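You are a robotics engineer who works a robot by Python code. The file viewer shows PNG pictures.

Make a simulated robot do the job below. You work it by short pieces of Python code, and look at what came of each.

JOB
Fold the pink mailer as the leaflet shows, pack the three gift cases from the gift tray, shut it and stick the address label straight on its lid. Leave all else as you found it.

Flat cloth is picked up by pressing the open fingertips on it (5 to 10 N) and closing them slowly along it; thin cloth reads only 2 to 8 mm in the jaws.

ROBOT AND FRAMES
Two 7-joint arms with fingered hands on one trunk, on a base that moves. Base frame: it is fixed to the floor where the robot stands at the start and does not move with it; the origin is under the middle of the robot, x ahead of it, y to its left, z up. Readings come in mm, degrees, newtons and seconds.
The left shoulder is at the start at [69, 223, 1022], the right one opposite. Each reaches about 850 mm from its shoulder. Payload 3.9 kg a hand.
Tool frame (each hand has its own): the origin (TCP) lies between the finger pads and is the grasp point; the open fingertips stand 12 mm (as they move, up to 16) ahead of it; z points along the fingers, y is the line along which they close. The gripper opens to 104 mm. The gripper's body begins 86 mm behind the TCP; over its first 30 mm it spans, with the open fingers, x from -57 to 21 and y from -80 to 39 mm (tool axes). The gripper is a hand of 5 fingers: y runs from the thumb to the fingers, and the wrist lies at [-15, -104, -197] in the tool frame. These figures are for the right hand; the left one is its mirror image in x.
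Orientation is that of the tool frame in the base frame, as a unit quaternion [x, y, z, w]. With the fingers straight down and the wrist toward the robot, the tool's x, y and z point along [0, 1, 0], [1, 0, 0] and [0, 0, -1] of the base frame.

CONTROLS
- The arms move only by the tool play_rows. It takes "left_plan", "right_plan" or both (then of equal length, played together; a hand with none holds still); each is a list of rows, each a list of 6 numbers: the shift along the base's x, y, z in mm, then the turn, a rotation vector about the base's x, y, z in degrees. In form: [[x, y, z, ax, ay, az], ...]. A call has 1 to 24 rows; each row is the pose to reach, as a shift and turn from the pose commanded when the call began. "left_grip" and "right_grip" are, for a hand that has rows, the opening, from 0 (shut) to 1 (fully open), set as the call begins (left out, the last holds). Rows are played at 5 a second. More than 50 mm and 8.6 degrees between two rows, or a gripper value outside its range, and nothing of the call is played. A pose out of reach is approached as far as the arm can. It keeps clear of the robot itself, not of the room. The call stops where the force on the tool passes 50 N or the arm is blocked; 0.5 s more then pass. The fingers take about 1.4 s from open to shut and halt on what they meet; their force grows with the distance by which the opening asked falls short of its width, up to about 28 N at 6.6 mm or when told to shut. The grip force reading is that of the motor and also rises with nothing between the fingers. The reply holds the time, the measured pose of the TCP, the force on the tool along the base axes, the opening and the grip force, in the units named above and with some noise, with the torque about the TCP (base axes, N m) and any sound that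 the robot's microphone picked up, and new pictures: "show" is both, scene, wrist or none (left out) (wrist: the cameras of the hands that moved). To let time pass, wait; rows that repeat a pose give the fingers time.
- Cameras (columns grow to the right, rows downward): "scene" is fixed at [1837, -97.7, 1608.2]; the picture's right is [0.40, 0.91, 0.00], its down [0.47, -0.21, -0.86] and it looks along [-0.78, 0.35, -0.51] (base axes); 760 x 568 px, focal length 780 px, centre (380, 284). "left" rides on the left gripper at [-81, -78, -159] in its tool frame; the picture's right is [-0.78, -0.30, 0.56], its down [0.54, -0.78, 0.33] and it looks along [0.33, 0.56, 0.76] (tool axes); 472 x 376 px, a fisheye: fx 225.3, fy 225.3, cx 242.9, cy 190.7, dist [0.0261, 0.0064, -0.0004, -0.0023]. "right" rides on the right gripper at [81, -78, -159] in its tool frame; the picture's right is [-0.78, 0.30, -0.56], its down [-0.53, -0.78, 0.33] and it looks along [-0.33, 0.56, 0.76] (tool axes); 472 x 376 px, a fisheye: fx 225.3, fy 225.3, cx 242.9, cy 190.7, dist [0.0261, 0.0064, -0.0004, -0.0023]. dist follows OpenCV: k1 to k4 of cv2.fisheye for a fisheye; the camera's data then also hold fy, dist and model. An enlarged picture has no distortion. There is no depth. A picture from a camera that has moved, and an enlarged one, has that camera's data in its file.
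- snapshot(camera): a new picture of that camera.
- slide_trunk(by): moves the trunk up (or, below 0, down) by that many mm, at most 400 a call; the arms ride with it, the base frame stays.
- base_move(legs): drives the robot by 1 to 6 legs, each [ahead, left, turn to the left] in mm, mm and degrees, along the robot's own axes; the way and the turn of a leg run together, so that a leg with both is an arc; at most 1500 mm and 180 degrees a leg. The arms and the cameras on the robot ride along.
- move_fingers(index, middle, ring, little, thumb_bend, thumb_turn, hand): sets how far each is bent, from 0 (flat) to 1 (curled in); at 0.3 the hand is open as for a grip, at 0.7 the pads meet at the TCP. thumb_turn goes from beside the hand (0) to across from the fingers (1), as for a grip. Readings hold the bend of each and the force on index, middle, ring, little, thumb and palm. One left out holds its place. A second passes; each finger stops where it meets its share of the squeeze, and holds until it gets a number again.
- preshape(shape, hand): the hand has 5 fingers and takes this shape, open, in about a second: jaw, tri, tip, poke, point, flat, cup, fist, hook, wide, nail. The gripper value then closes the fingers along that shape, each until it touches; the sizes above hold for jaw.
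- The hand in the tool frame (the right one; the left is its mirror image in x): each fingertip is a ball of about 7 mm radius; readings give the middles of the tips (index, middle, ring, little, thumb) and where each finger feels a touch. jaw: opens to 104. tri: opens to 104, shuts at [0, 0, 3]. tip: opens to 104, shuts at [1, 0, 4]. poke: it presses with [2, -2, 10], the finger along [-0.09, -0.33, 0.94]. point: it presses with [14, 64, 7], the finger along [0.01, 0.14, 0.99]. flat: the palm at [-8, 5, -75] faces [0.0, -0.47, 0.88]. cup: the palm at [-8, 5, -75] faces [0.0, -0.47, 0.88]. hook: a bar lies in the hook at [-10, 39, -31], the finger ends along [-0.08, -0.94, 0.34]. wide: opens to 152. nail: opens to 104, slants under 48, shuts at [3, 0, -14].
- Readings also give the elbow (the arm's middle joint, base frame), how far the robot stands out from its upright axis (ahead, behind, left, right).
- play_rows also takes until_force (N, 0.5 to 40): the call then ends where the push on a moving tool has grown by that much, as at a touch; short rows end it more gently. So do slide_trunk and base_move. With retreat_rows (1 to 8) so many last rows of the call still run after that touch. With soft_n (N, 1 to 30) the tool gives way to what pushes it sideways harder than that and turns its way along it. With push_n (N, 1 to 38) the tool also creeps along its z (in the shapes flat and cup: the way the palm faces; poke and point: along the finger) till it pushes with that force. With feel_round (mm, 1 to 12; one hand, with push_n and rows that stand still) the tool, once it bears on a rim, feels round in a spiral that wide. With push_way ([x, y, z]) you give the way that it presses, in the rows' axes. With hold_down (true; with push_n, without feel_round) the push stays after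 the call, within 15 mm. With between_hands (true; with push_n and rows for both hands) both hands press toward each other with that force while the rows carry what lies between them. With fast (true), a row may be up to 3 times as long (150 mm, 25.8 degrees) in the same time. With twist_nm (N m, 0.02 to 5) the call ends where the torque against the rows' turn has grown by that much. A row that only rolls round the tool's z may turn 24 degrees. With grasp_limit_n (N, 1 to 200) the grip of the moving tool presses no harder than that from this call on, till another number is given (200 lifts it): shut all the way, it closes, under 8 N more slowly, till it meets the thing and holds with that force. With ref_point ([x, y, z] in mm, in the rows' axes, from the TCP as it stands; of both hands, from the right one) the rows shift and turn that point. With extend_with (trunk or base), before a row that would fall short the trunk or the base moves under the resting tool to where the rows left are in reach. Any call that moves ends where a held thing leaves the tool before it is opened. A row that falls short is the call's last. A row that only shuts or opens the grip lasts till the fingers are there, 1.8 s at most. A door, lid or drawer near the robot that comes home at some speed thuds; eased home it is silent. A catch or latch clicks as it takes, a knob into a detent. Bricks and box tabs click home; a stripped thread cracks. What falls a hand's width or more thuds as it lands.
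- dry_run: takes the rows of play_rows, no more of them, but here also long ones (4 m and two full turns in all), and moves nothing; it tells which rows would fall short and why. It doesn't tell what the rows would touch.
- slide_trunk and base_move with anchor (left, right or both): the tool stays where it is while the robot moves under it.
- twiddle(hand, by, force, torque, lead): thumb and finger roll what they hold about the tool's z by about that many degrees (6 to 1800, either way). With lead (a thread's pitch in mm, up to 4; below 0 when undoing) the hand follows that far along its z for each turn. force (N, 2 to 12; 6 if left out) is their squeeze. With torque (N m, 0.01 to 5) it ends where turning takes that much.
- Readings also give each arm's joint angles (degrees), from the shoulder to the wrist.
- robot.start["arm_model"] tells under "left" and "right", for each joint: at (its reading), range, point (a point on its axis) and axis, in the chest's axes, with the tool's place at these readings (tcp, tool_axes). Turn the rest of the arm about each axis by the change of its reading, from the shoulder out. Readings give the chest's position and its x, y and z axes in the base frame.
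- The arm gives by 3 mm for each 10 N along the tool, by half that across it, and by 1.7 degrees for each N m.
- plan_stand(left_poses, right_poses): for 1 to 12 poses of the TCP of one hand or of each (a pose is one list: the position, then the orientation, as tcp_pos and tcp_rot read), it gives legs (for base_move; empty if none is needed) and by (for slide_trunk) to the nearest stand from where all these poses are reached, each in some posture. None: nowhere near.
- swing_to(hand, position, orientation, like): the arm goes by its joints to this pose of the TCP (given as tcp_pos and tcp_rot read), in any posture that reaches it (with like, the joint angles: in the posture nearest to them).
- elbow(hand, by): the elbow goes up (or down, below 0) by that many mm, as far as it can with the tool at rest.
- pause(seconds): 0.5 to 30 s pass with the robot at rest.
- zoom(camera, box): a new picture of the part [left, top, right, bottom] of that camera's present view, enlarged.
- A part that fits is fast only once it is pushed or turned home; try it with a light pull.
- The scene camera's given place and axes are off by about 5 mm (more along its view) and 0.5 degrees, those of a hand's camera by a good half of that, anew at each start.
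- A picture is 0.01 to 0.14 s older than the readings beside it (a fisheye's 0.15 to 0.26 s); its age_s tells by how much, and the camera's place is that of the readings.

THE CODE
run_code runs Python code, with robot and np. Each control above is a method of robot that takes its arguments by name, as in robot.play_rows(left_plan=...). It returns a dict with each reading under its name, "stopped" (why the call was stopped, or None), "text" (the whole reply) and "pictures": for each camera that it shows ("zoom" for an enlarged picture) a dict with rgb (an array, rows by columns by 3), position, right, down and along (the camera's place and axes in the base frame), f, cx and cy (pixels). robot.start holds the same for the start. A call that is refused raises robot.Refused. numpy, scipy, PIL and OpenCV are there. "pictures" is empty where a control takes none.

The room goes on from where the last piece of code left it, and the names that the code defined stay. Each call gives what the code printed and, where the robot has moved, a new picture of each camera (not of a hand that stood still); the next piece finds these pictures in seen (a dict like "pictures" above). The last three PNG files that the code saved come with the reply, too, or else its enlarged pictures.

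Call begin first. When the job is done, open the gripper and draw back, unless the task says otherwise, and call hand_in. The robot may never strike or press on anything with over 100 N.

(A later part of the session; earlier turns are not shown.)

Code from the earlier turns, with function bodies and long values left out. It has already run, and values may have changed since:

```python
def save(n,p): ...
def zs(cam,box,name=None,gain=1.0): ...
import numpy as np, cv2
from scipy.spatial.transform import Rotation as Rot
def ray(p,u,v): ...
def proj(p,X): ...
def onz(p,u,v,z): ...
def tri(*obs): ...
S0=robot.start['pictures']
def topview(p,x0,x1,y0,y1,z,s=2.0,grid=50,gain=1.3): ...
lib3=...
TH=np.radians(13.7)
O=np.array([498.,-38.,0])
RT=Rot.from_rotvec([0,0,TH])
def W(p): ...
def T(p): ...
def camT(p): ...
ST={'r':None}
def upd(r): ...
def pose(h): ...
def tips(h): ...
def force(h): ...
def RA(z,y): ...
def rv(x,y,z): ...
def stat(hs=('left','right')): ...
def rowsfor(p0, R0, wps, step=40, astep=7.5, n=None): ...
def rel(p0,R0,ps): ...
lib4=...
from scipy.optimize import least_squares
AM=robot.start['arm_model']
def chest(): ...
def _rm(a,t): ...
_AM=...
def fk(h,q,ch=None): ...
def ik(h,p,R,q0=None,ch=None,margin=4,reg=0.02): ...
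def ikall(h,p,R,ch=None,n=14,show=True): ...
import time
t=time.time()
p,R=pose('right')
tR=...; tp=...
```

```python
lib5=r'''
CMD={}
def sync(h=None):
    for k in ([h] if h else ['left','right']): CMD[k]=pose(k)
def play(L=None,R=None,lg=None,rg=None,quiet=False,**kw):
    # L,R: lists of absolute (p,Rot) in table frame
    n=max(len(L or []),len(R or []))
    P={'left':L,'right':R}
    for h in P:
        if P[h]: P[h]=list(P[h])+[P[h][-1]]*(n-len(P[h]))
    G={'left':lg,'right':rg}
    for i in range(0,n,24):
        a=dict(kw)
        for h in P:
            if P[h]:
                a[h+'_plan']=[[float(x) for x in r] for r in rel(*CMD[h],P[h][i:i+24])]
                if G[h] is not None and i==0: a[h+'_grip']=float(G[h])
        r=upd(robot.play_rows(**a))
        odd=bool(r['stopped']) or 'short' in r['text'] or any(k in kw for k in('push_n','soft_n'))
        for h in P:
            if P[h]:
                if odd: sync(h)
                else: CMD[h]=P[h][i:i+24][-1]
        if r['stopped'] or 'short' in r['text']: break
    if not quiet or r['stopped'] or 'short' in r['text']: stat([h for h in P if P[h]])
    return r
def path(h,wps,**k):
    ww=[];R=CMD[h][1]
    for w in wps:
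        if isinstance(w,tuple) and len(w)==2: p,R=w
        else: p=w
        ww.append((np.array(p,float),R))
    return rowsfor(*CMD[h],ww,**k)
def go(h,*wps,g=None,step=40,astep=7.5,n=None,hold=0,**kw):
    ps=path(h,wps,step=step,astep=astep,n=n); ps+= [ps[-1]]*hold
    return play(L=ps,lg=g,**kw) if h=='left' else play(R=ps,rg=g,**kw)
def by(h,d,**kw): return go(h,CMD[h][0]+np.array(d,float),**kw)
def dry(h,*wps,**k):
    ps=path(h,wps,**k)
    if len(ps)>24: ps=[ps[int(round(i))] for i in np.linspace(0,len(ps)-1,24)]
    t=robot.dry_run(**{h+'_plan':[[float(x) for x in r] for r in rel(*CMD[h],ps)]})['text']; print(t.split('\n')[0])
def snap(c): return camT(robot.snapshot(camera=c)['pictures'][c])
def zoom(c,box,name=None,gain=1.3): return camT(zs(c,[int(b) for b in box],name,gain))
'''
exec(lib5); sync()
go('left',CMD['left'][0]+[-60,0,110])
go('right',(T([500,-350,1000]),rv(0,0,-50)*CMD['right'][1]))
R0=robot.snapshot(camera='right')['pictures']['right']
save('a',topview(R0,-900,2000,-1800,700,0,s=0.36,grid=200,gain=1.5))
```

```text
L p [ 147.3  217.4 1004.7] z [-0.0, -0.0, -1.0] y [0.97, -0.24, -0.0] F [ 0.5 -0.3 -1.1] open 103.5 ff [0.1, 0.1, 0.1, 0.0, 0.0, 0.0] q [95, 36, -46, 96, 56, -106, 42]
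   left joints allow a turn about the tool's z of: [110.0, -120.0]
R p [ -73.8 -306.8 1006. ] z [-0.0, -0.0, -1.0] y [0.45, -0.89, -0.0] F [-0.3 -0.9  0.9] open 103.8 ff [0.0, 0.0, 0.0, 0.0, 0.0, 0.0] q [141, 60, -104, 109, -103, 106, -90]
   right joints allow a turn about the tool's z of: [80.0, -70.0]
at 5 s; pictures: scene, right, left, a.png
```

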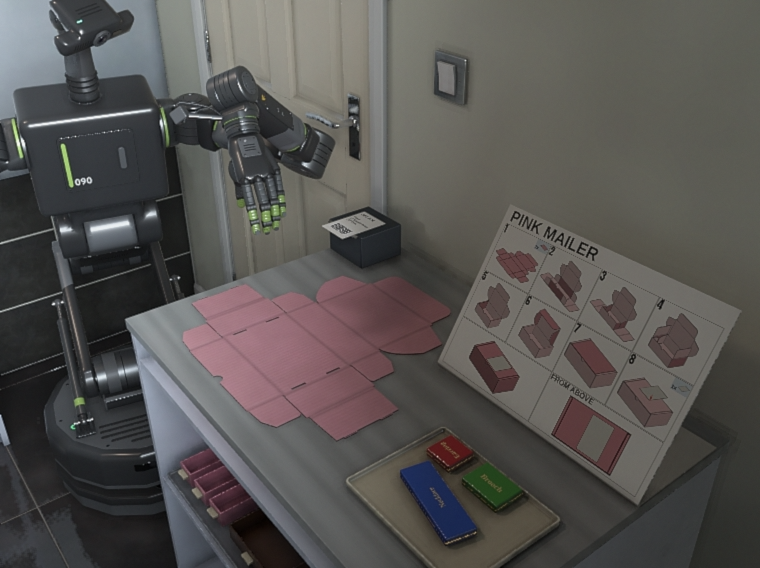

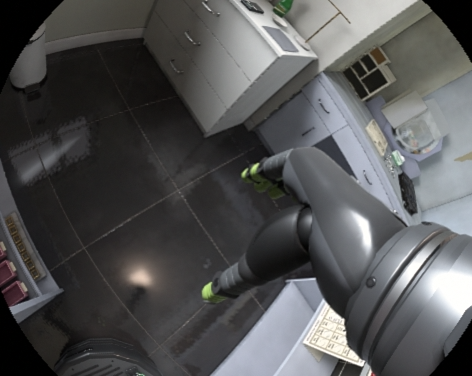

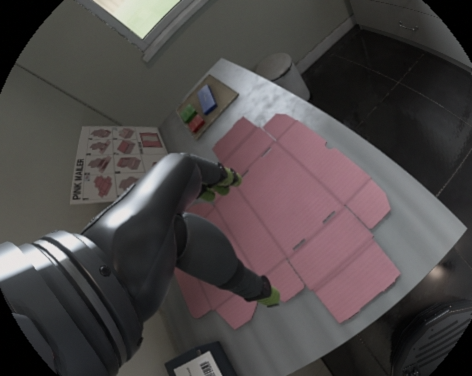

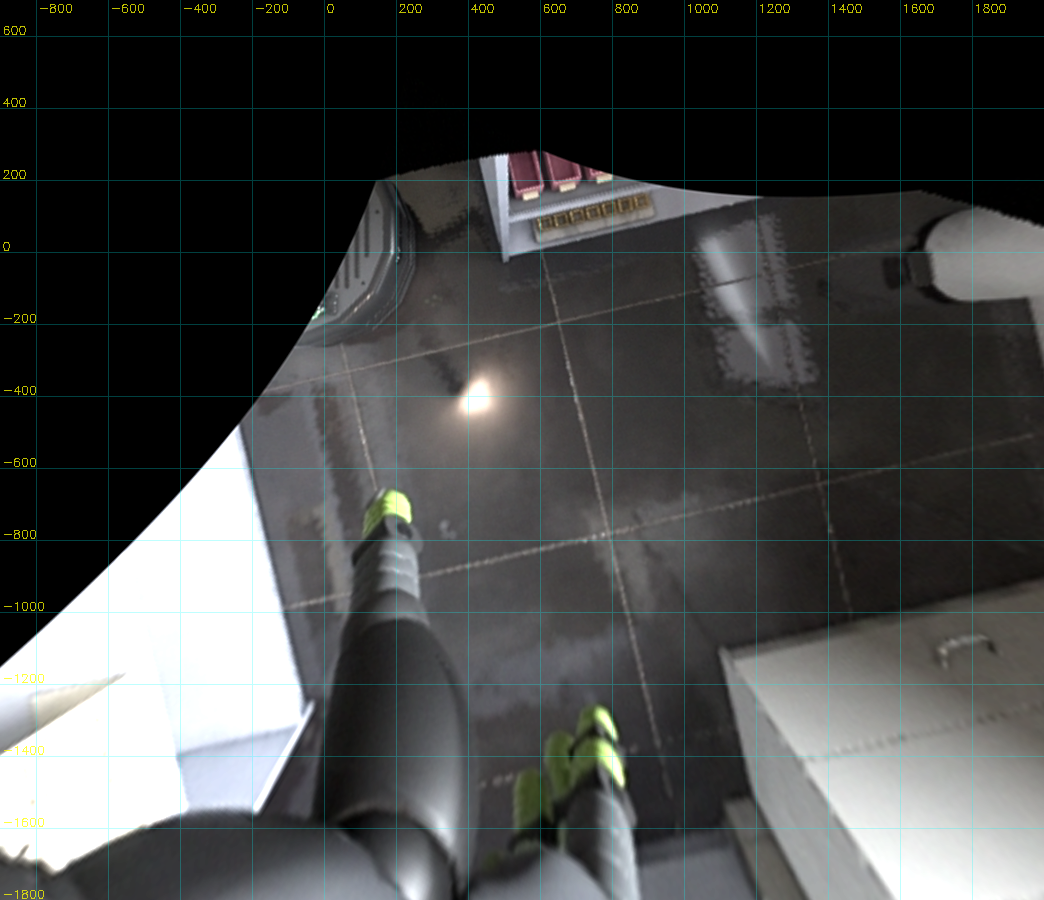

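```python
go('right',(T([520,-200,1010]),rv(0,0,50)*CMD['right'][1]))
lib6=r'''
def basepose():
    x,y,h=ST['r']['robot x, y, heading']; p=T([x,y,0]); return p[0],p[1],h-13.7
def drive(u,v,h=None,**kw):
    a,b,c=basepose(); d=rv(0,0,-c).apply([u-a,v-b,0])
    if h is None: r=upd(robot.base_move(legs=[[float(d[0]),float(d[1]),0]],**kw))
    else:
        legs=[[float(d[0]),float(d[1]),0]] if np.linalg.norm(d)>4 else []
        r=upd(robot.base_move(legs=legs+[[0,0,float(h-c)]],**kw))
    sync(); print('base',np.round(basepose(),1),r['stopped'],r['stands out'])
'''
exec(lib6)
print(basepose())
drive(-335,100)
drive(-335,-430)
stat()
```

```text
R p [ -20.6 -164.  1009.6] z [-0.0, 0.0, -1.0] y [0.97, -0.24, -0.0] F [ 0.6  1.  -0.3] open 103.8 ff [0.0, 0.0, 0.0, 0.1, 0.1, 0.0] q [135, 52, -96, 111, -95, 82, -120]
   right joints allow a turn about the tool's z of: [130.0, -40.0]
(np.float64(-474.94277232064655), np.float64(153.141578352773), -13.6)
base [-333.1  100.4  -13.7] None [666.0, 431.0, 486.0, 536.0]
base [-339.8 -426.7  -14.3] None [666.0, 431.0, 488.0, 535.0]
L p [ 284.3 -370.6 1002.9] z [-0.0, -0.0, -1.0] y [0.97, -0.25, -0.0] F [-0.5  1.  -0.9] open 103.5 ff [0.0, 0.0, 0.1, 0.0, 0.1, 0.0] q [96, 36, -47, 96, 57, -105, 42]
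R p [ 113.3 -751.1 1011.7] z [-0.0, 0.0, -1.0] y [0.97, -0.25, -0.0] F [-0.4  0.1  0.4] open 103.8 ff [0.0, 0.1, 0.0, 0.0, 0.0, 0.0] q [136, 52, -96, 111, -95, 82, -120]
at 13 s; pictures: scene, right, left
```

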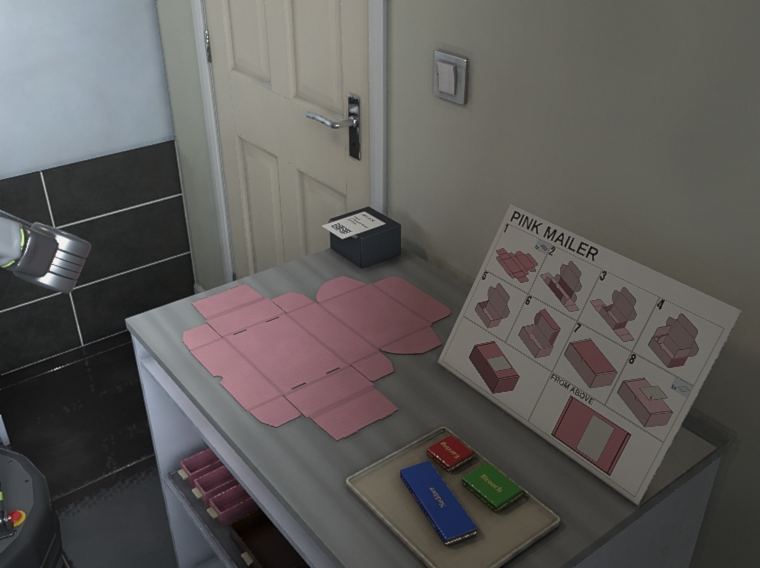

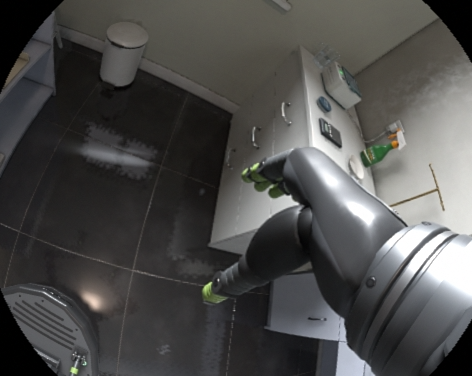

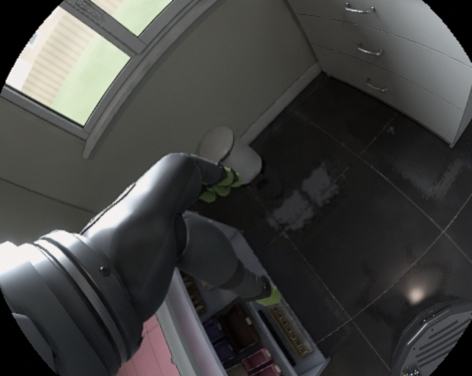

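```python
REF=snap('scene'); REFZ=zoom('scene',[170,250,470,460])
drive(270,-450)
drive(270,-450,90)
stat()
r=upd(robot.slide_trunk(by=150)); sync(); stat(); print(r['chest position'],r['chest axes'],r['trunk travel left (down, up)'],r['stands out'])
```

```text
base [ 284.3 -452.5  -14.2] None [667.0, 431.0, 487.0, 536.0]
base [ 269.5 -452.6   90.6] None [666.0, 431.0, 487.0, 536.0]
L p [  57.7  136.8 1002.3] z [0.0, -0.0, -1.0] y [-0.01, 1.0, -0.0] F [ 0.  -1.2 -0.4] open 103.5 ff [0.0, 0.0, 0.1, 0.0, 0.0, 0.1] q [96, 36, -46, 96, 57, -105, 42]
R p [ 468.6   65.6 1011.8] z [-0.0, -0.0, -1.0] y [-0.01, 1.0, -0.0] F [ 1.1  0.2 -0.7] open 103.8 ff [0.0, 0.0, 0.0, 0.0, 0.1, 0.1] q [135, 52, -96, 111, -95, 82, -120]
L p [  58.5  137.3 1151.4] z [0.01, -0.0, -1.0] y [-0.01, 1.0, -0.0] F [ 0.2 -0.3 -0.2] open 103.5 ff [0.0, 0.1, 0.0, 0.1, 0.0, 0.1] q [80, 27, -37, 85, 44, -105, 31]
R p [ 467.6   68.  1161.2] z [-0.0, -0.01, -1.0] y [-0.01, 1.0, -0.01] F [-0.7 -0.1  0.2] open 103.8 ff [0.0, 0.0, 0.0, 0.0, 0.0, 0.0] q [106, 47, -77, 102, -105, 90, -127]
[871.2, -430.9, 1184.8] [[-0.2427, 0.9695, -0.0342], [-0.9701, -0.2428, 0.0002], [-0.0081, 0.0333, 0.9994]] [-302.0, 90.0] [667.0, 367.0, 440.0, 521.0]
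at 25 s; pictures: scene, right, left, 030_zoom.png
```

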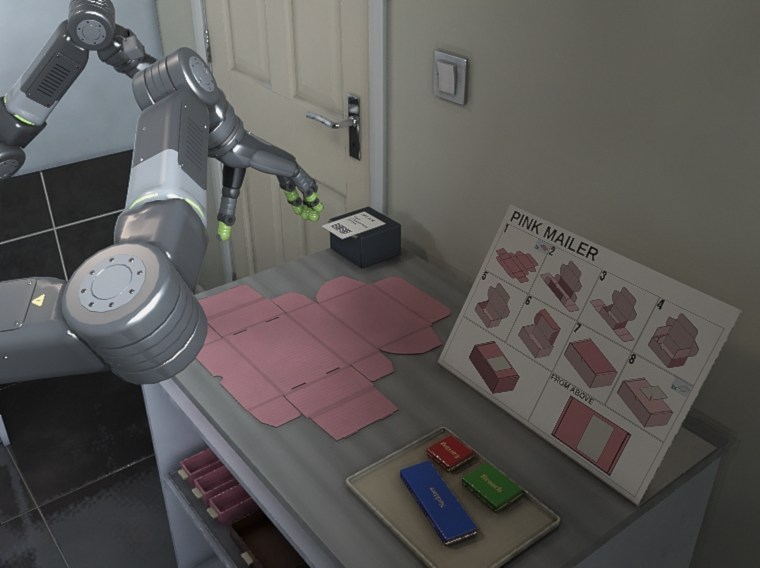

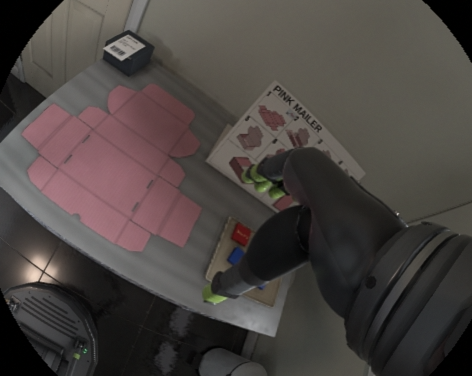

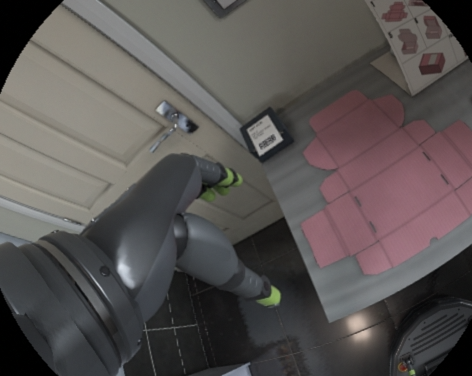

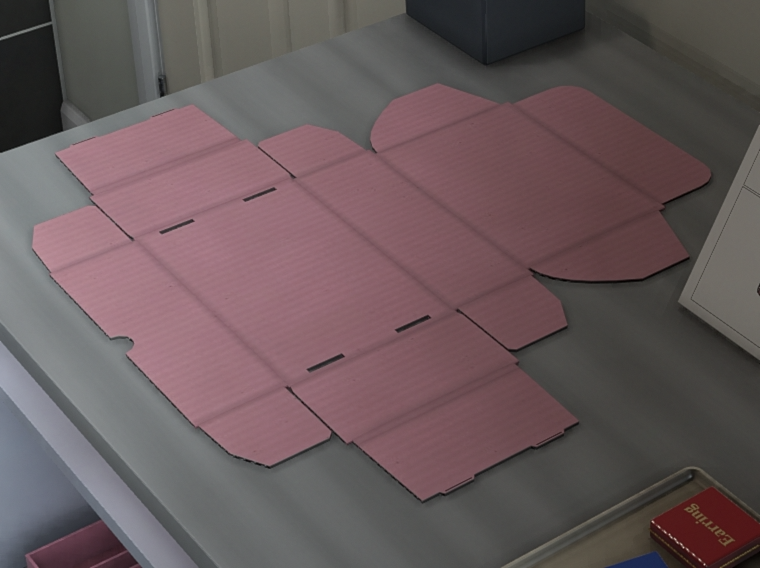

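```python
lib7=r'''
RD=RA([0,0,-1],[0,1,0])
def swing(h,p,R,like=None):
    a=dict(hand=h,position=[float(x) for x in W(p)],orientation=[float(x) for x in (RT*R).as_quat()])
    if like is not None: a['like']=[float(x) for x in like]
    r=upd(robot.swing_to(**a)); CMD[h]=(np.array(p,float),R)
    if r['stopped'] or np.linalg.norm(pose(h)[0]-p)>5: sync(h)
    stat([h])
def shape(h,s): 
    r=upd(robot.preshape(shape=s,hand=h)); return r
'''
exec(lib7)
swing('right',[482,137,1100],RD,like=[80,27,-37,85,44,-105,31])
play(L=path('left',[([130,150,930],RD)]),R=path('right',[([430,150,930],RD)]))
PL=snap('left');PR=snap('right')
save('a',topview(PL,0,560,0,560,783,s=1.8))
save('b',topview(PR,0,560,0,560,783,s=1.8))
save('c',topview(REFZ,0,560,0,560,783,s=1.8))
```

```text
R p [ 481.4  137.2 1099.7] z [-0.0, 0.0, -1.0] y [0.0, 1.0, 0.0] F [-0.9 -0.2 -0.3] open 103.8 ff [0.2, 0.0, 0.0, 0.0, 0.1, 0.0] q [81, 37, -52, 90, 53, -93, 39]
L p [127.8 149.2 929.7] z [-0.01, 0.01, -1.0] y [0.0, 1.0, 0.01] F [-0.1  0.2 -0.7] open 103.5 ff [0.1, 0.0, 0.1, 0.0, 0.1, 0.0] q [57, 23, -46, 87, 29, -84, 39]
R p [430.2 149.  929.1] z [-0.0, 0.0, -1.0] y [0.0, 1.0, 0.0] F [-0.2 -0.1  0.4] open 103.8 ff [0.0, 0.0, 0.0, 0.0, 0.0, 0.1] q [64, 32, -58, 88, 39, -78, 47]
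   left joints allow a turn about the tool's z of: [100.0, -100.0] | right joints allow a turn about the tool's z of: [110.0, -100.0]
at 33 s; pictures: scene, right, left, a.png, b.png, c.png
```

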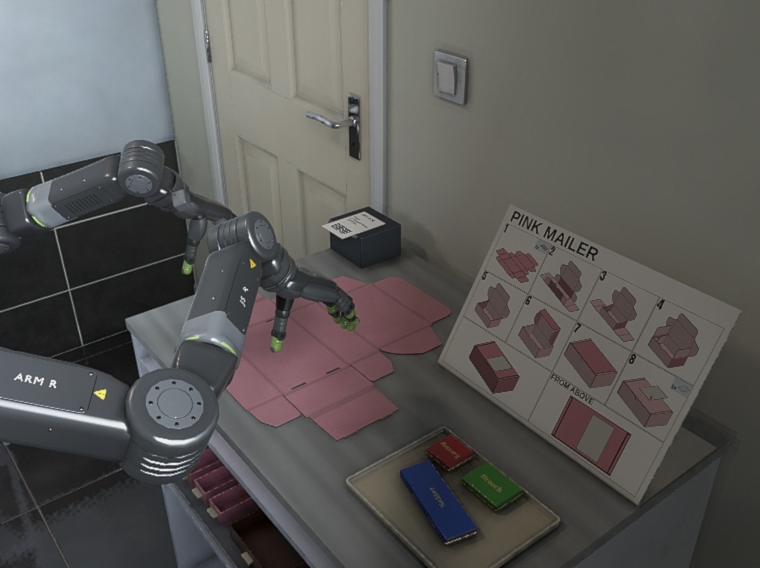

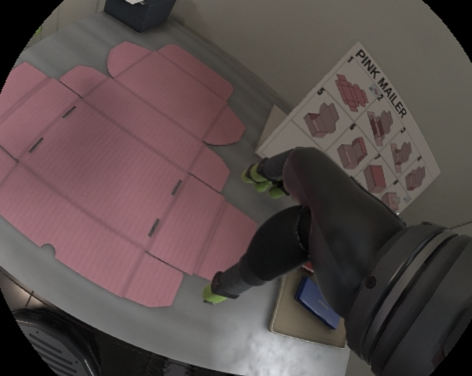

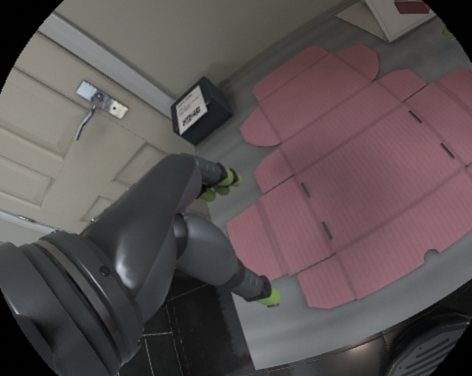

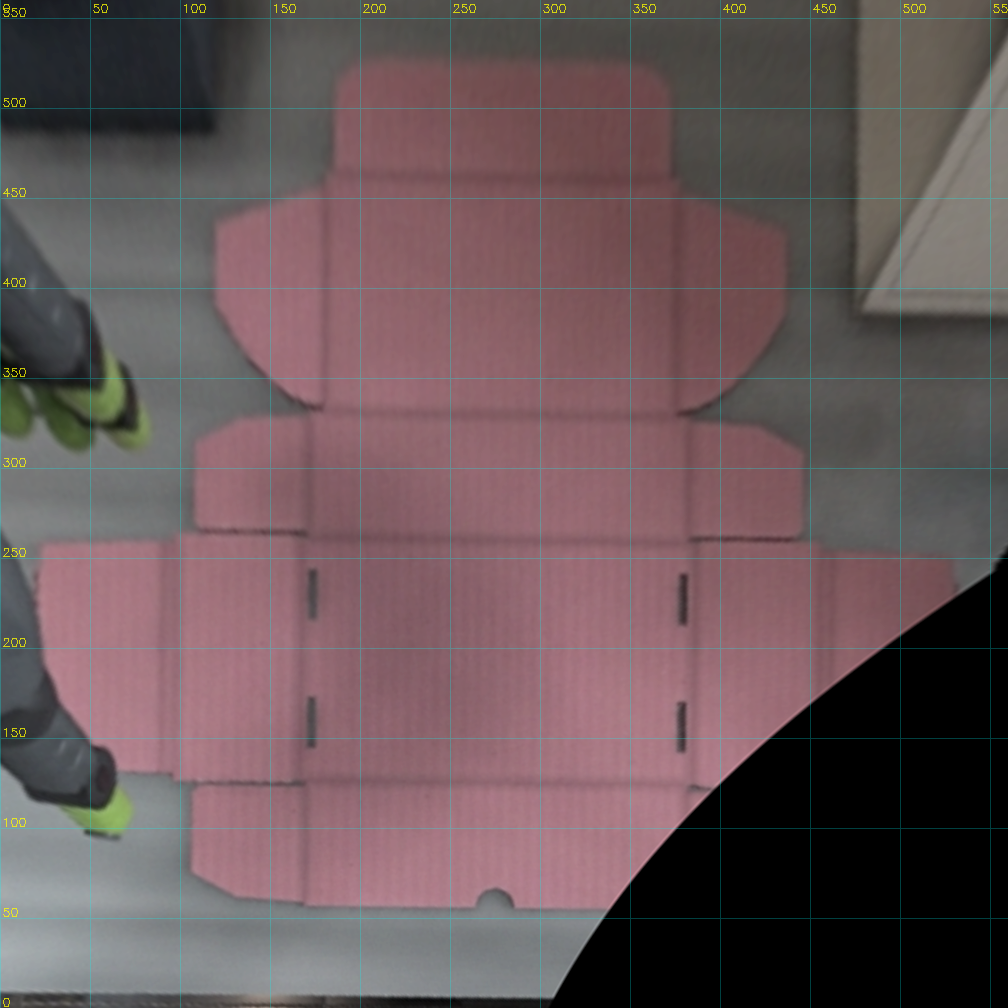

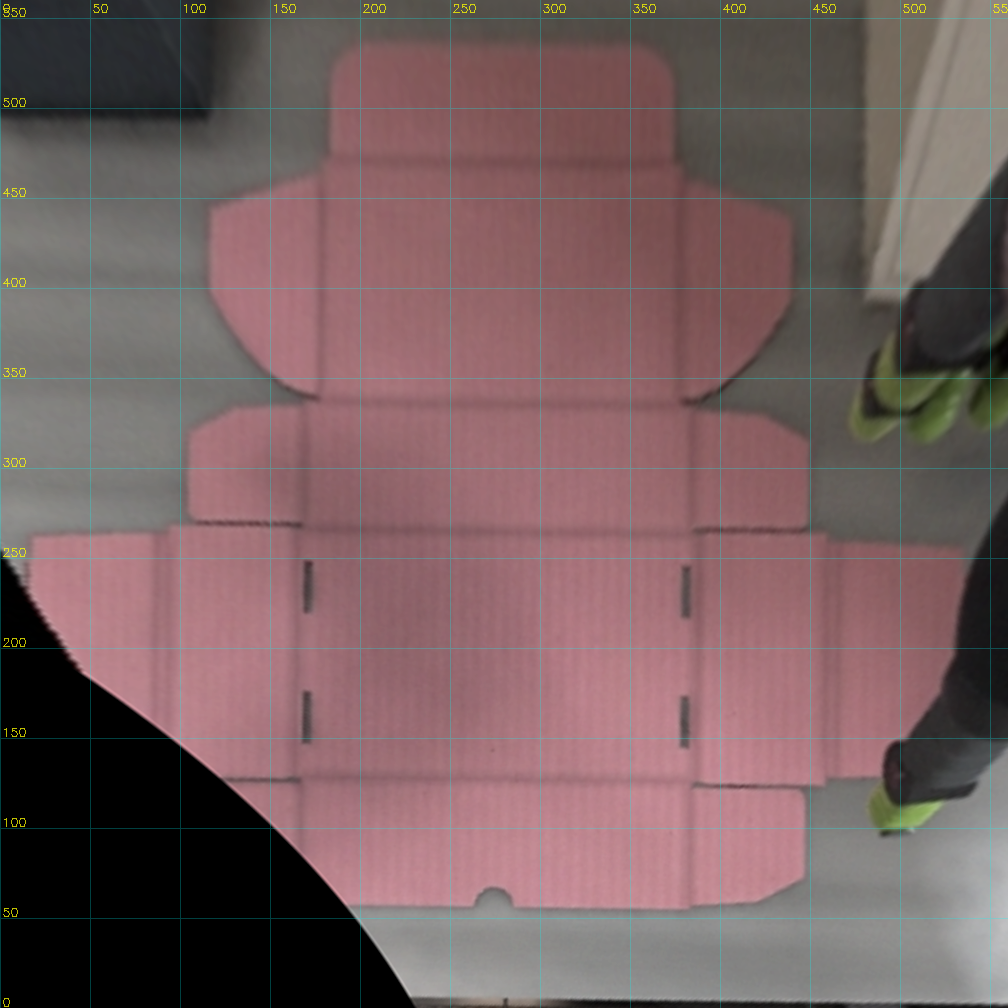

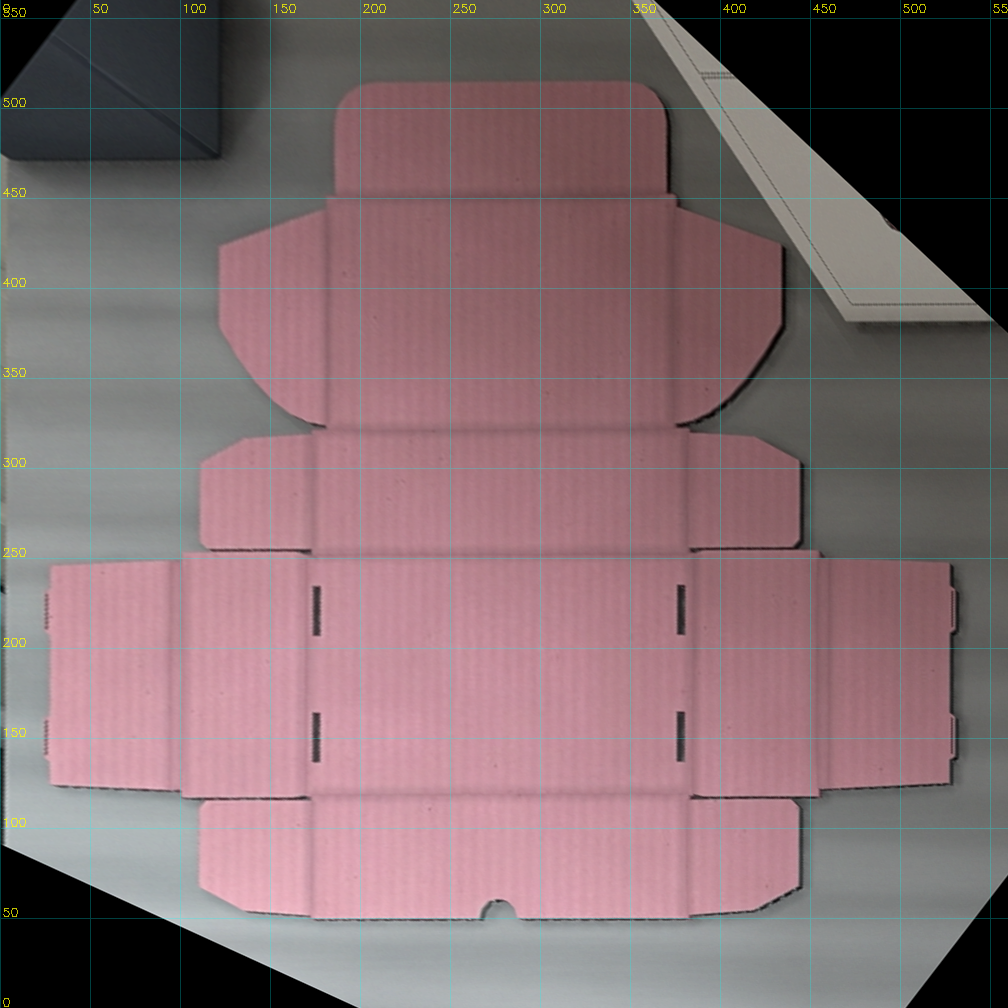

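```python
r=shape('left','poke'); print(r['text'])
go('left',([130,30,840],RD))
r=by('left',[0,0,-65],step=4,until_force=2.0); print(tips('left'))
r=upd(robot.pause(seconds=0.6)); stat(['left']); print(tips('left'))
zoom('scene',[130,250,280,380],'a')
```

```text
time_s: 34.3
left_tcp_pos: [587.0, 137.1, 929.7]
left_tcp_rot: [-0.118, 0.993, 0.003, -0.003]
left_contact_force: [0.2, 0.7, 0.3]
left_moment: [-0.01, 0.01, 0.01]
left_opening: 0.0
left_finger_force: 0.1
left_shape: poke
left_bend: [0.69, 0.9, 0.92, 0.93, 1.0, 0.94]
left_finger forces: [0.0, 0.1, 0.1, 0.0, 0.0, 0.1]
left_fingertips: [[-2.5, 4.3, 3.9], [10.0, -3.3, -43.4], [24.5, -8.1, -49.6], [36.3, -8.5, -57.0], [-11.2, 1.4, -39.1]]
left_joint angles: [56.8, 22.7, -45.5, 87.0, 28.6, -84.4, 39.3]
left_elbow: [474.2, -224.2, 1020.9]
right_tcp_pos: [880.7, 208.7, 929.2]
right_tcp_rot: [-0.119, 0.993, 0.001, -0.001]
right_contact_force: [0.7, 0.0, -0.1]
right_moment: [0.04, -0.01, -0.01]
right_opening: 103.8
right_finger_force: 0.1
right_shape: jaw
right_bend: [0.3, 0.3, 0.3, 0.3, 0.3, 0.97]
right_finger forces: [0.0, 0.0, 0.0, 0.0, 0.0, 0.0]
right_fingertips: [[5.9, 57.5, 2.5], [-10.6, 59.3, 4.5], [-27.9, 60.3, -0.4], [-42.5, 56.9, -18.9], [-0.1, -59.1, 1.8]]
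right_joint angles: [64.1, 32.0, -58.4, 88.5, 38.7, -78.2, 46.7]
right_elbow: [1168.2, -49.0, 1058.4]
trunk travel left (down, up): [-302.0, 90.0]
robot x, y, heading: [867.0, -413.9, 104.3]
stands out: [676.0, 366.0, 416.0, 462.0]
chest position: [871.4, -431.6, 1186.5]
chest axes: [[-0.2427, 0.9696, -0.0329], [-0.9701, -0.2428, 0.0002], [-0.0078, 0.0319, 0.9995]]
L p [125.3  27.6 840.9] z [-0.01, 0.01, -1.0] y [0.0, 1.0, 0.01] F [ 0.5 -0.5 -0.2] open 0.0 ff [0.1, 0.0, 0.0, 0.0, 0.0, 0.0] q [37, 32, -48, 111, 19, -85, 51]
   left joints allow a turn about the tool's z of: [220.0, -50.0]
STOPPED: stopped in row 12 (left hand): the force on the tool changed by as much as was asked; the commanded pose now lies on the row's line, as far along as the tool got
L p [127.   30.1 801.1] z [-0.01, 0.01, -1.0] y [0.0, 1.0, 0.01] F [-0.1  0.9  1.1] open 0.0 ff [0.9, 0.0, 0.0, 0.0, 0.1, 0.1] q [34, 32, -50, 106, 16, -78, 52]
   left joints allow a turn about the tool's z of: [210.0, -60.0] | stopped in row 12 (left hand): the force on the tool changed by as much as was asked; the commanded pose now lies on the row's line, as far along as the tool got
[[129.4  30.5 798.3]
 [118.   26.2 847.6]
 [102.2  21.9 855.9]
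 [ 90.3  22.  863.2]
 [133.3  26.5 842.6]]
L p [126.5  30.2 800.9] z [-0.01, 0.0, -1.0] y [0.0, 1.0, 0.0] F [ 0.4 -0.2  1.7] open 0.0 ff [0.6, 0.1, 0.0, 0.0, 0.0, 0.0] q [34, 32, -50, 106, 16, -78, 52]
[[129.2  29.3 798.3]
 [117.4  26.4 847.4]
 [101.6  22.1 855.7]
 [ 89.8  22.3 863.1]
 [132.8  26.4 841.5]]
at 39 s; pictures: scene, left, a.png
```

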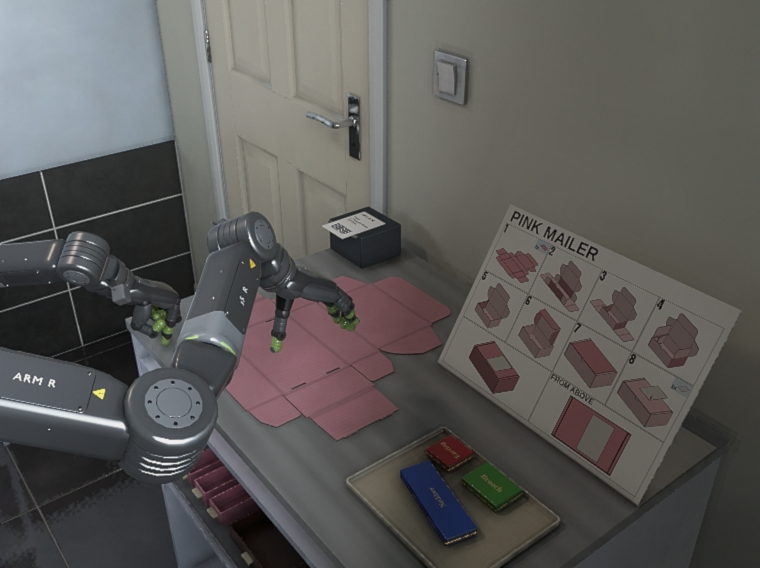

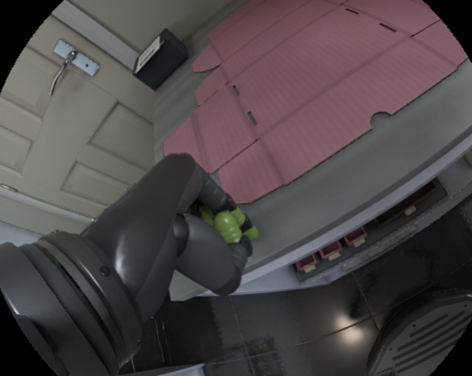

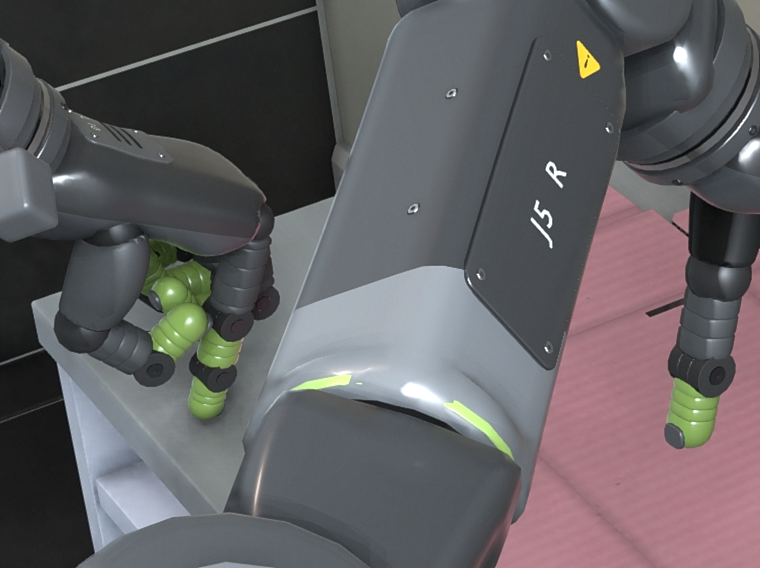

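```python
def touch(h,u,v,z0=815,dz=25,f=1.5):
    go(h,[u,v,z0],quiet=True)
    r=play(**{h[0].upper():path(h,[[u,v,z0-dz]],step=2)},until_force=f,quiet=True)
    r=upd(robot.pause(seconds=0.8)); print(tips(h)[0],force(h),r[h+'_finger forces'])
    go(h,[u,v,z0],quiet=True)
by('left',[0,0,15],quiet=True)
touch('left',200,190)
touch('left',220,30)
views=[]
def grab(tag):
    for c in('left','right'):
        views.append((tag,c,snap(c),pose(c)))
play(L=path('left',[([130,150,900],RD)]),R=path('right',[([430,150,900],RD)]),quiet=True); robot.pause(seconds=0.6); upd(robot.pause(seconds=0.5)); grab(0)
play(L=path('left',[([150,250,940],rv(0,0,-35)*RD)]),R=path('right',[([410,250,940],rv(0,0,35)*RD)]),quiet=True); upd(robot.pause(seconds=0.6)); grab(1)
play(L=path('left',[([120,130,880],rv(0,0,-25)*rv(25,0,0)*RD)]),R=path('right',[([440,130,880],rv(0,0,25)*rv(25,0,0)*RD)]),quiet=True); upd(robot.pause(seconds=0.6)); grab(2)
stat()
save('a',np.vstack([np.hstack([topview(v[2],100,460,40,400,794,s=1.0) for v in views if v[1]==c]) for c in('left','right')]))
```

```text
STOPPED: stopped in row 8 (left hand): the force on the tool changed by as much as was asked; the commanded pose now lies on the row's line, as far along as the tool got
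L p [201.8 190.2 804.1] z [-0.01, 0.0, -1.0] y [0.0, 1.0, 0.0] F [-0.2  0.  -0.3] open 0.0 ff [0.0, 0.0, 0.0, 0.0, 0.0, 0.0] q [54, 8, -52, 59, 18, -64, 41]
   left joints allow a turn about the tool's z of: [60.0, -50.0] | stopped in row 8 (left hand): the force on the tool changed by as much as was asked; the commanded pose now lies on the row's line, as far along as the tool got
[204.3 191.4 800.8] [-0.1  0.1  0.9] [0.5, 0.0, 0.1, 0.1, 0.0, 0.1]
STOPPED: stopped in row 10 (left hand): the force on the tool changed by as much as was asked; the commanded pose now lies on the row's line, as far along as the tool got
L p [218.9  29.2 800. ] z [-0.01, 0.01, -1.0] y [0.0, 1.0, 0.01] F [ 0.1 -1.2  0.8] open 0.0 ff [0.5, 0.0, 0.1, 0.0, 0.0, 0.0] q [37, 18, -55, 101, 8, -84, 56]
   left joints allow a turn about the tool's z of: [210.0, -60.0] | stopped in row 10 (left hand): the force on the tool changed by as much as was asked; the commanded pose now lies on the row's line, as far along as the tool got
[221.  28. 799.] [0.6 0.3 0. ] [0.5, 0.1, 0.0, 0.0, 0.0, 0.1]
L p [120.7 129.5 883.2] z [0.18, 0.38, -0.91] y [0.39, 0.82, 0.42] F [ 0.4 -1.1 -0.1] open 0.0 ff [0.1, 0.0, 0.0, 0.0, 0.0, 0.1] q [32, 32, -34, 98, 32, -45, 12]
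R p [440.8 128.9 880.8] z [-0.18, 0.38, -0.91] y [-0.38, 0.82, 0.42] F [ 0.1 -0.   0.4] open 103.8 ff [0.0, 0.1, 0.0, 0.0, 0.0, 0.0] q [39, 44, -47, 99, 33, -36, 25]
at 59 s; pictures: scene, right, left, a.png
```

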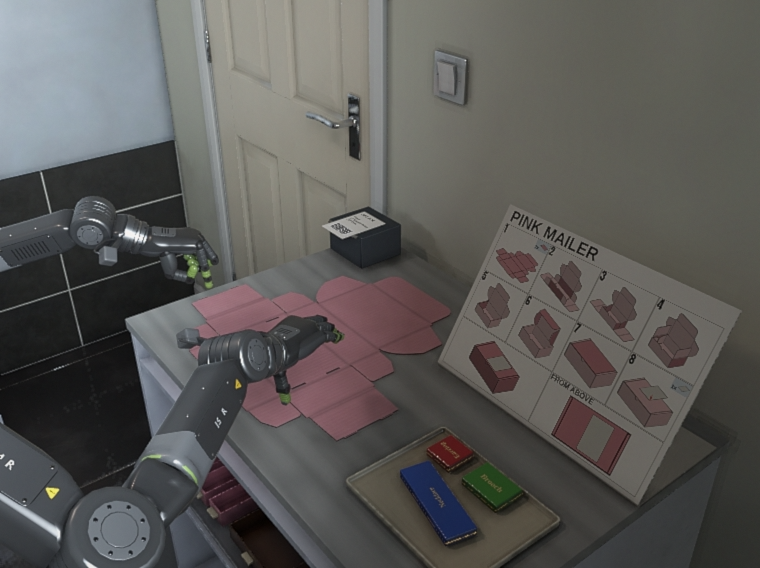

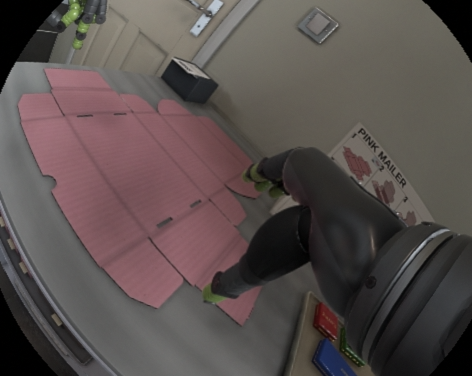

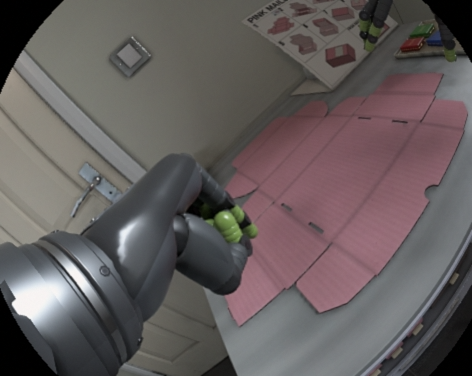

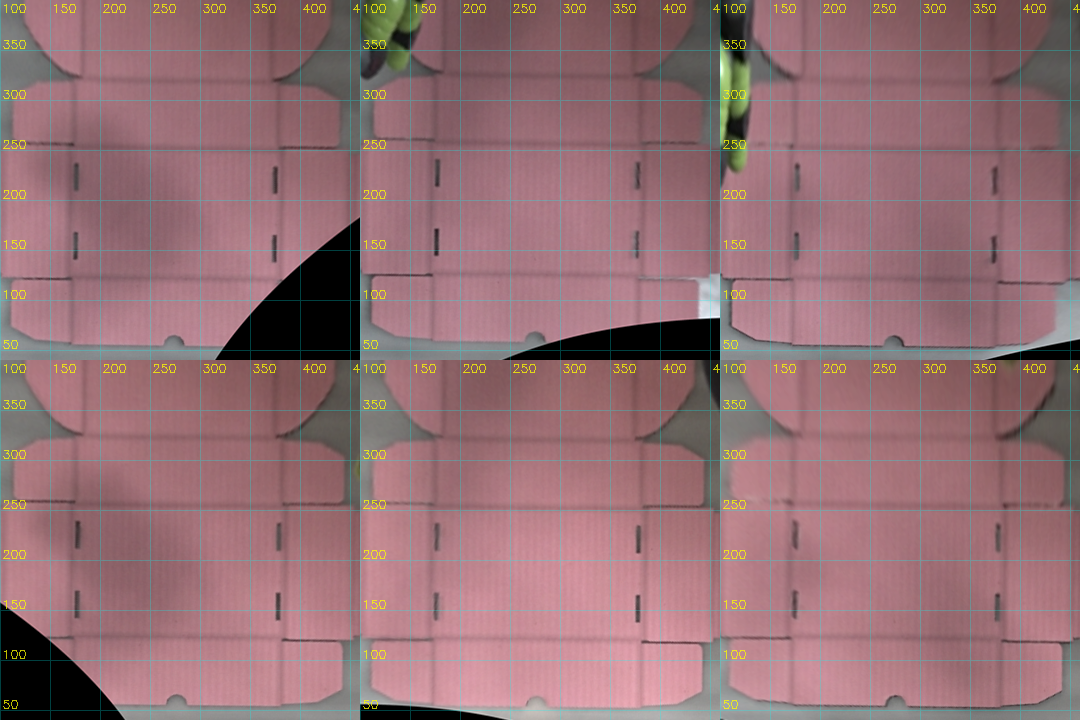

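```python
def blob(p,c,z=794,w=10,h=22):
    s=4; im=topview(p,c[0]-w,c[0]+w,c[1]-h,c[1]+h,z,s=s,grid=0,gain=1).astype(float)
    red=im[...,0]-0.5*(im[...,1]+im[...,2])*0.6
    bg=np.median(red); d=np.clip(bg-red-0.35*(bg-red.min()),0,None)
    Y,X=np.mgrid[:d.shape[0],:d.shape[1]]
    P=np.array([c[0]-w+(d*X).sum()/d.sum()/s,c[1]+h-(d*Y).sum()/d.sum()/s,z]); return P,proj(p,P)[0]
slots=[(176,155),(177,225),(376,153),(377,222)]
obs=[]
allv=[(c,p) for _,c,p,_ in views]+[('left',PL),('right',PR),('left',camT(S0['left'])),('scene',REFZ)]
for c,p in allv:
    row=[]
    for j,s in enumerate(slots):
        if c=='scene': s=(s[0]+10,s[1]-6)
        if p is allv[-2][1] and j>1: continue
        P,uv=blob(p,s); obs.append((c,p,j,uv)); row.append(P[:2].round(1).tolist())
    print(c,row)
CAL={}
def corr(p,x):
    q=dict(p); M=np.stack([p['right'],p['down'],p['along']],1); M2=M@Rot.from_rotvec(np.radians(x[3:])).as_matrix()
    q['position']=p['position']+M@x[:3]; q['right'],q['down'],q['along']=M2.T; return q
def res(x):
    C={'left':x[:6],'right':x[6:12],'scene':x[12:18]}; P=x[18:].reshape(4,2); r=[]
    for c,p,j,uv in obs:
        r+=list((onz(corr(p,C[c]),*uv,793.5)[:2]-P[j])/0.8)
    r+=list(x[:12]/np.array([3,3,3,.3,.3,.3]*2))+list(x[12:18]/np.array([5,5,10,.5,.5,.5]))
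    return np.array(r)
s=least_squares(res,np.r_[np.zeros(18),np.array(slots).ravel()]); print(np.round(s.x,2).tolist(), np.std(s.fun[:-18]))
CAL={'left':s.x[:6],'right':s.x[6:12],'scene':s.x[12:18]}
```

```text
left [[175.1, 154.1], [175.7, 223.5], [374.0, 151.9], [374.9, 220.5]]
right [[176.6, 155.9], [177.2, 225.9], [377.7, 154.1], [378.5, 223.4]]
left [[176.0, 158.5], [176.9, 227.1], [376.1, 155.9], [377.2, 225.0]]
right [[175.7, 154.7], [176.4, 224.2], [377.5, 151.7], [378.1, 220.8]]
left [[176.0, 154.8], [176.6, 222.3], [373.5, 149.3], [374.7, 220.8]]
right [[174.1, 156.5], [174.7, 223.8], [377.1, 153.1], [377.8, 222.8]]
left [[174.1, 155.2], [174.8, 225.1], [372.4, 153.2], [373.2, 221.4]]
right [[176.7, 157.9], [177.4, 229.0], [379.2, 155.8], [380.0, 225.5]]
left [[179.2, 156.7], [180.2, 225.2]]
scene [[190.2, 143.6], [190.5, 213.1], [390.0, 144.2], [390.2, 213.5]]
[-1.8, -1.66, -7.96, 0.06, 0.25, -0.12, 3.71, 3.92, -3.86, -0.03, 0.01, -0.01, 0.1, 1.46, -8.9, 0.33, 0.2, 0.52, 177.67, 154.14, 178.45, 224.69, 382.5, 151.42, 383.37, 222.24] 1.0198846504762
at 59 s; pictures: none, as the robot has not moved
```

```python
def res(x):
    C={'left':x[:6],'right':x[6:12],'scene':x[12:18]}; P=x[18:].reshape(4,2); r=[]
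    for c,p,j,uv in obs:
        r+=list((onz(corr(p,C[c]),*uv,793.5)[:2]-P[j])/(2.0 if c!='scene' else 0.5))
    r+=list(x[:12]/np.array([2,2,2,.25,.25,.25]*2))+list(x[12:18]/np.array([4,4,8,.4,.4,.4]))
    return np.array(r)
s=least_squares(res,np.r_[np.zeros(18),np.array(slots).ravel()]); print(np.round(s.x,2).tolist(), np.std(s.fun[:-18]))
CAL={'left':s.x[:6],'right':s.x[6:12],'scene':s.x[12:18]}
def snap(c): return corr(camT(robot.snapshot(camera=c)['pictures'][c]),CAL[c])
def zoom(c,box,name=None,gain=1.3):
    base=camT(robot.snapshot(camera=c)['pictures'][c]) if c!='scene' else camT(S0['scene'])
    z=camT(zs(c,[int(b) for b in box],name,gain)); b2=corr(base,CAL[c])
    M=np.stack([base[k] for k in('right','down','along')],1);M2=np.stack([b2[k] for k in('right','down','along')],1);D=M2@np.linalg.inv(M)
    for k in('right','down','along'): z[k]=D@z[k]
    z['position']=z['position']+b2['position']-base['position']; return z
SC=corr(camT(S0['scene']),CAL['scene'])
save('a',topview(corr(REFZ,CAL['scene']),0,560,20,550,793.5,s=2,grid=20))
save('b',topview(corr(REF,CAL['scene']),-50,950,-50,700,791.5,s=1.1,grid=50))
```

```text
[0.22, -1.17, -3.46, 0.06, 0.19, -0.22, 0.76, 1.77, -0.43, -0.06, 0.02, -0.16, -1.24, -0.86, 4.36, 0.23, 0.16, 0.35, 177.98, 154.25, 178.66, 224.02, 380.07, 152.65, 380.76, 222.38] 0.502575902470297
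at 59 s; pictures: a.png, b.png
```

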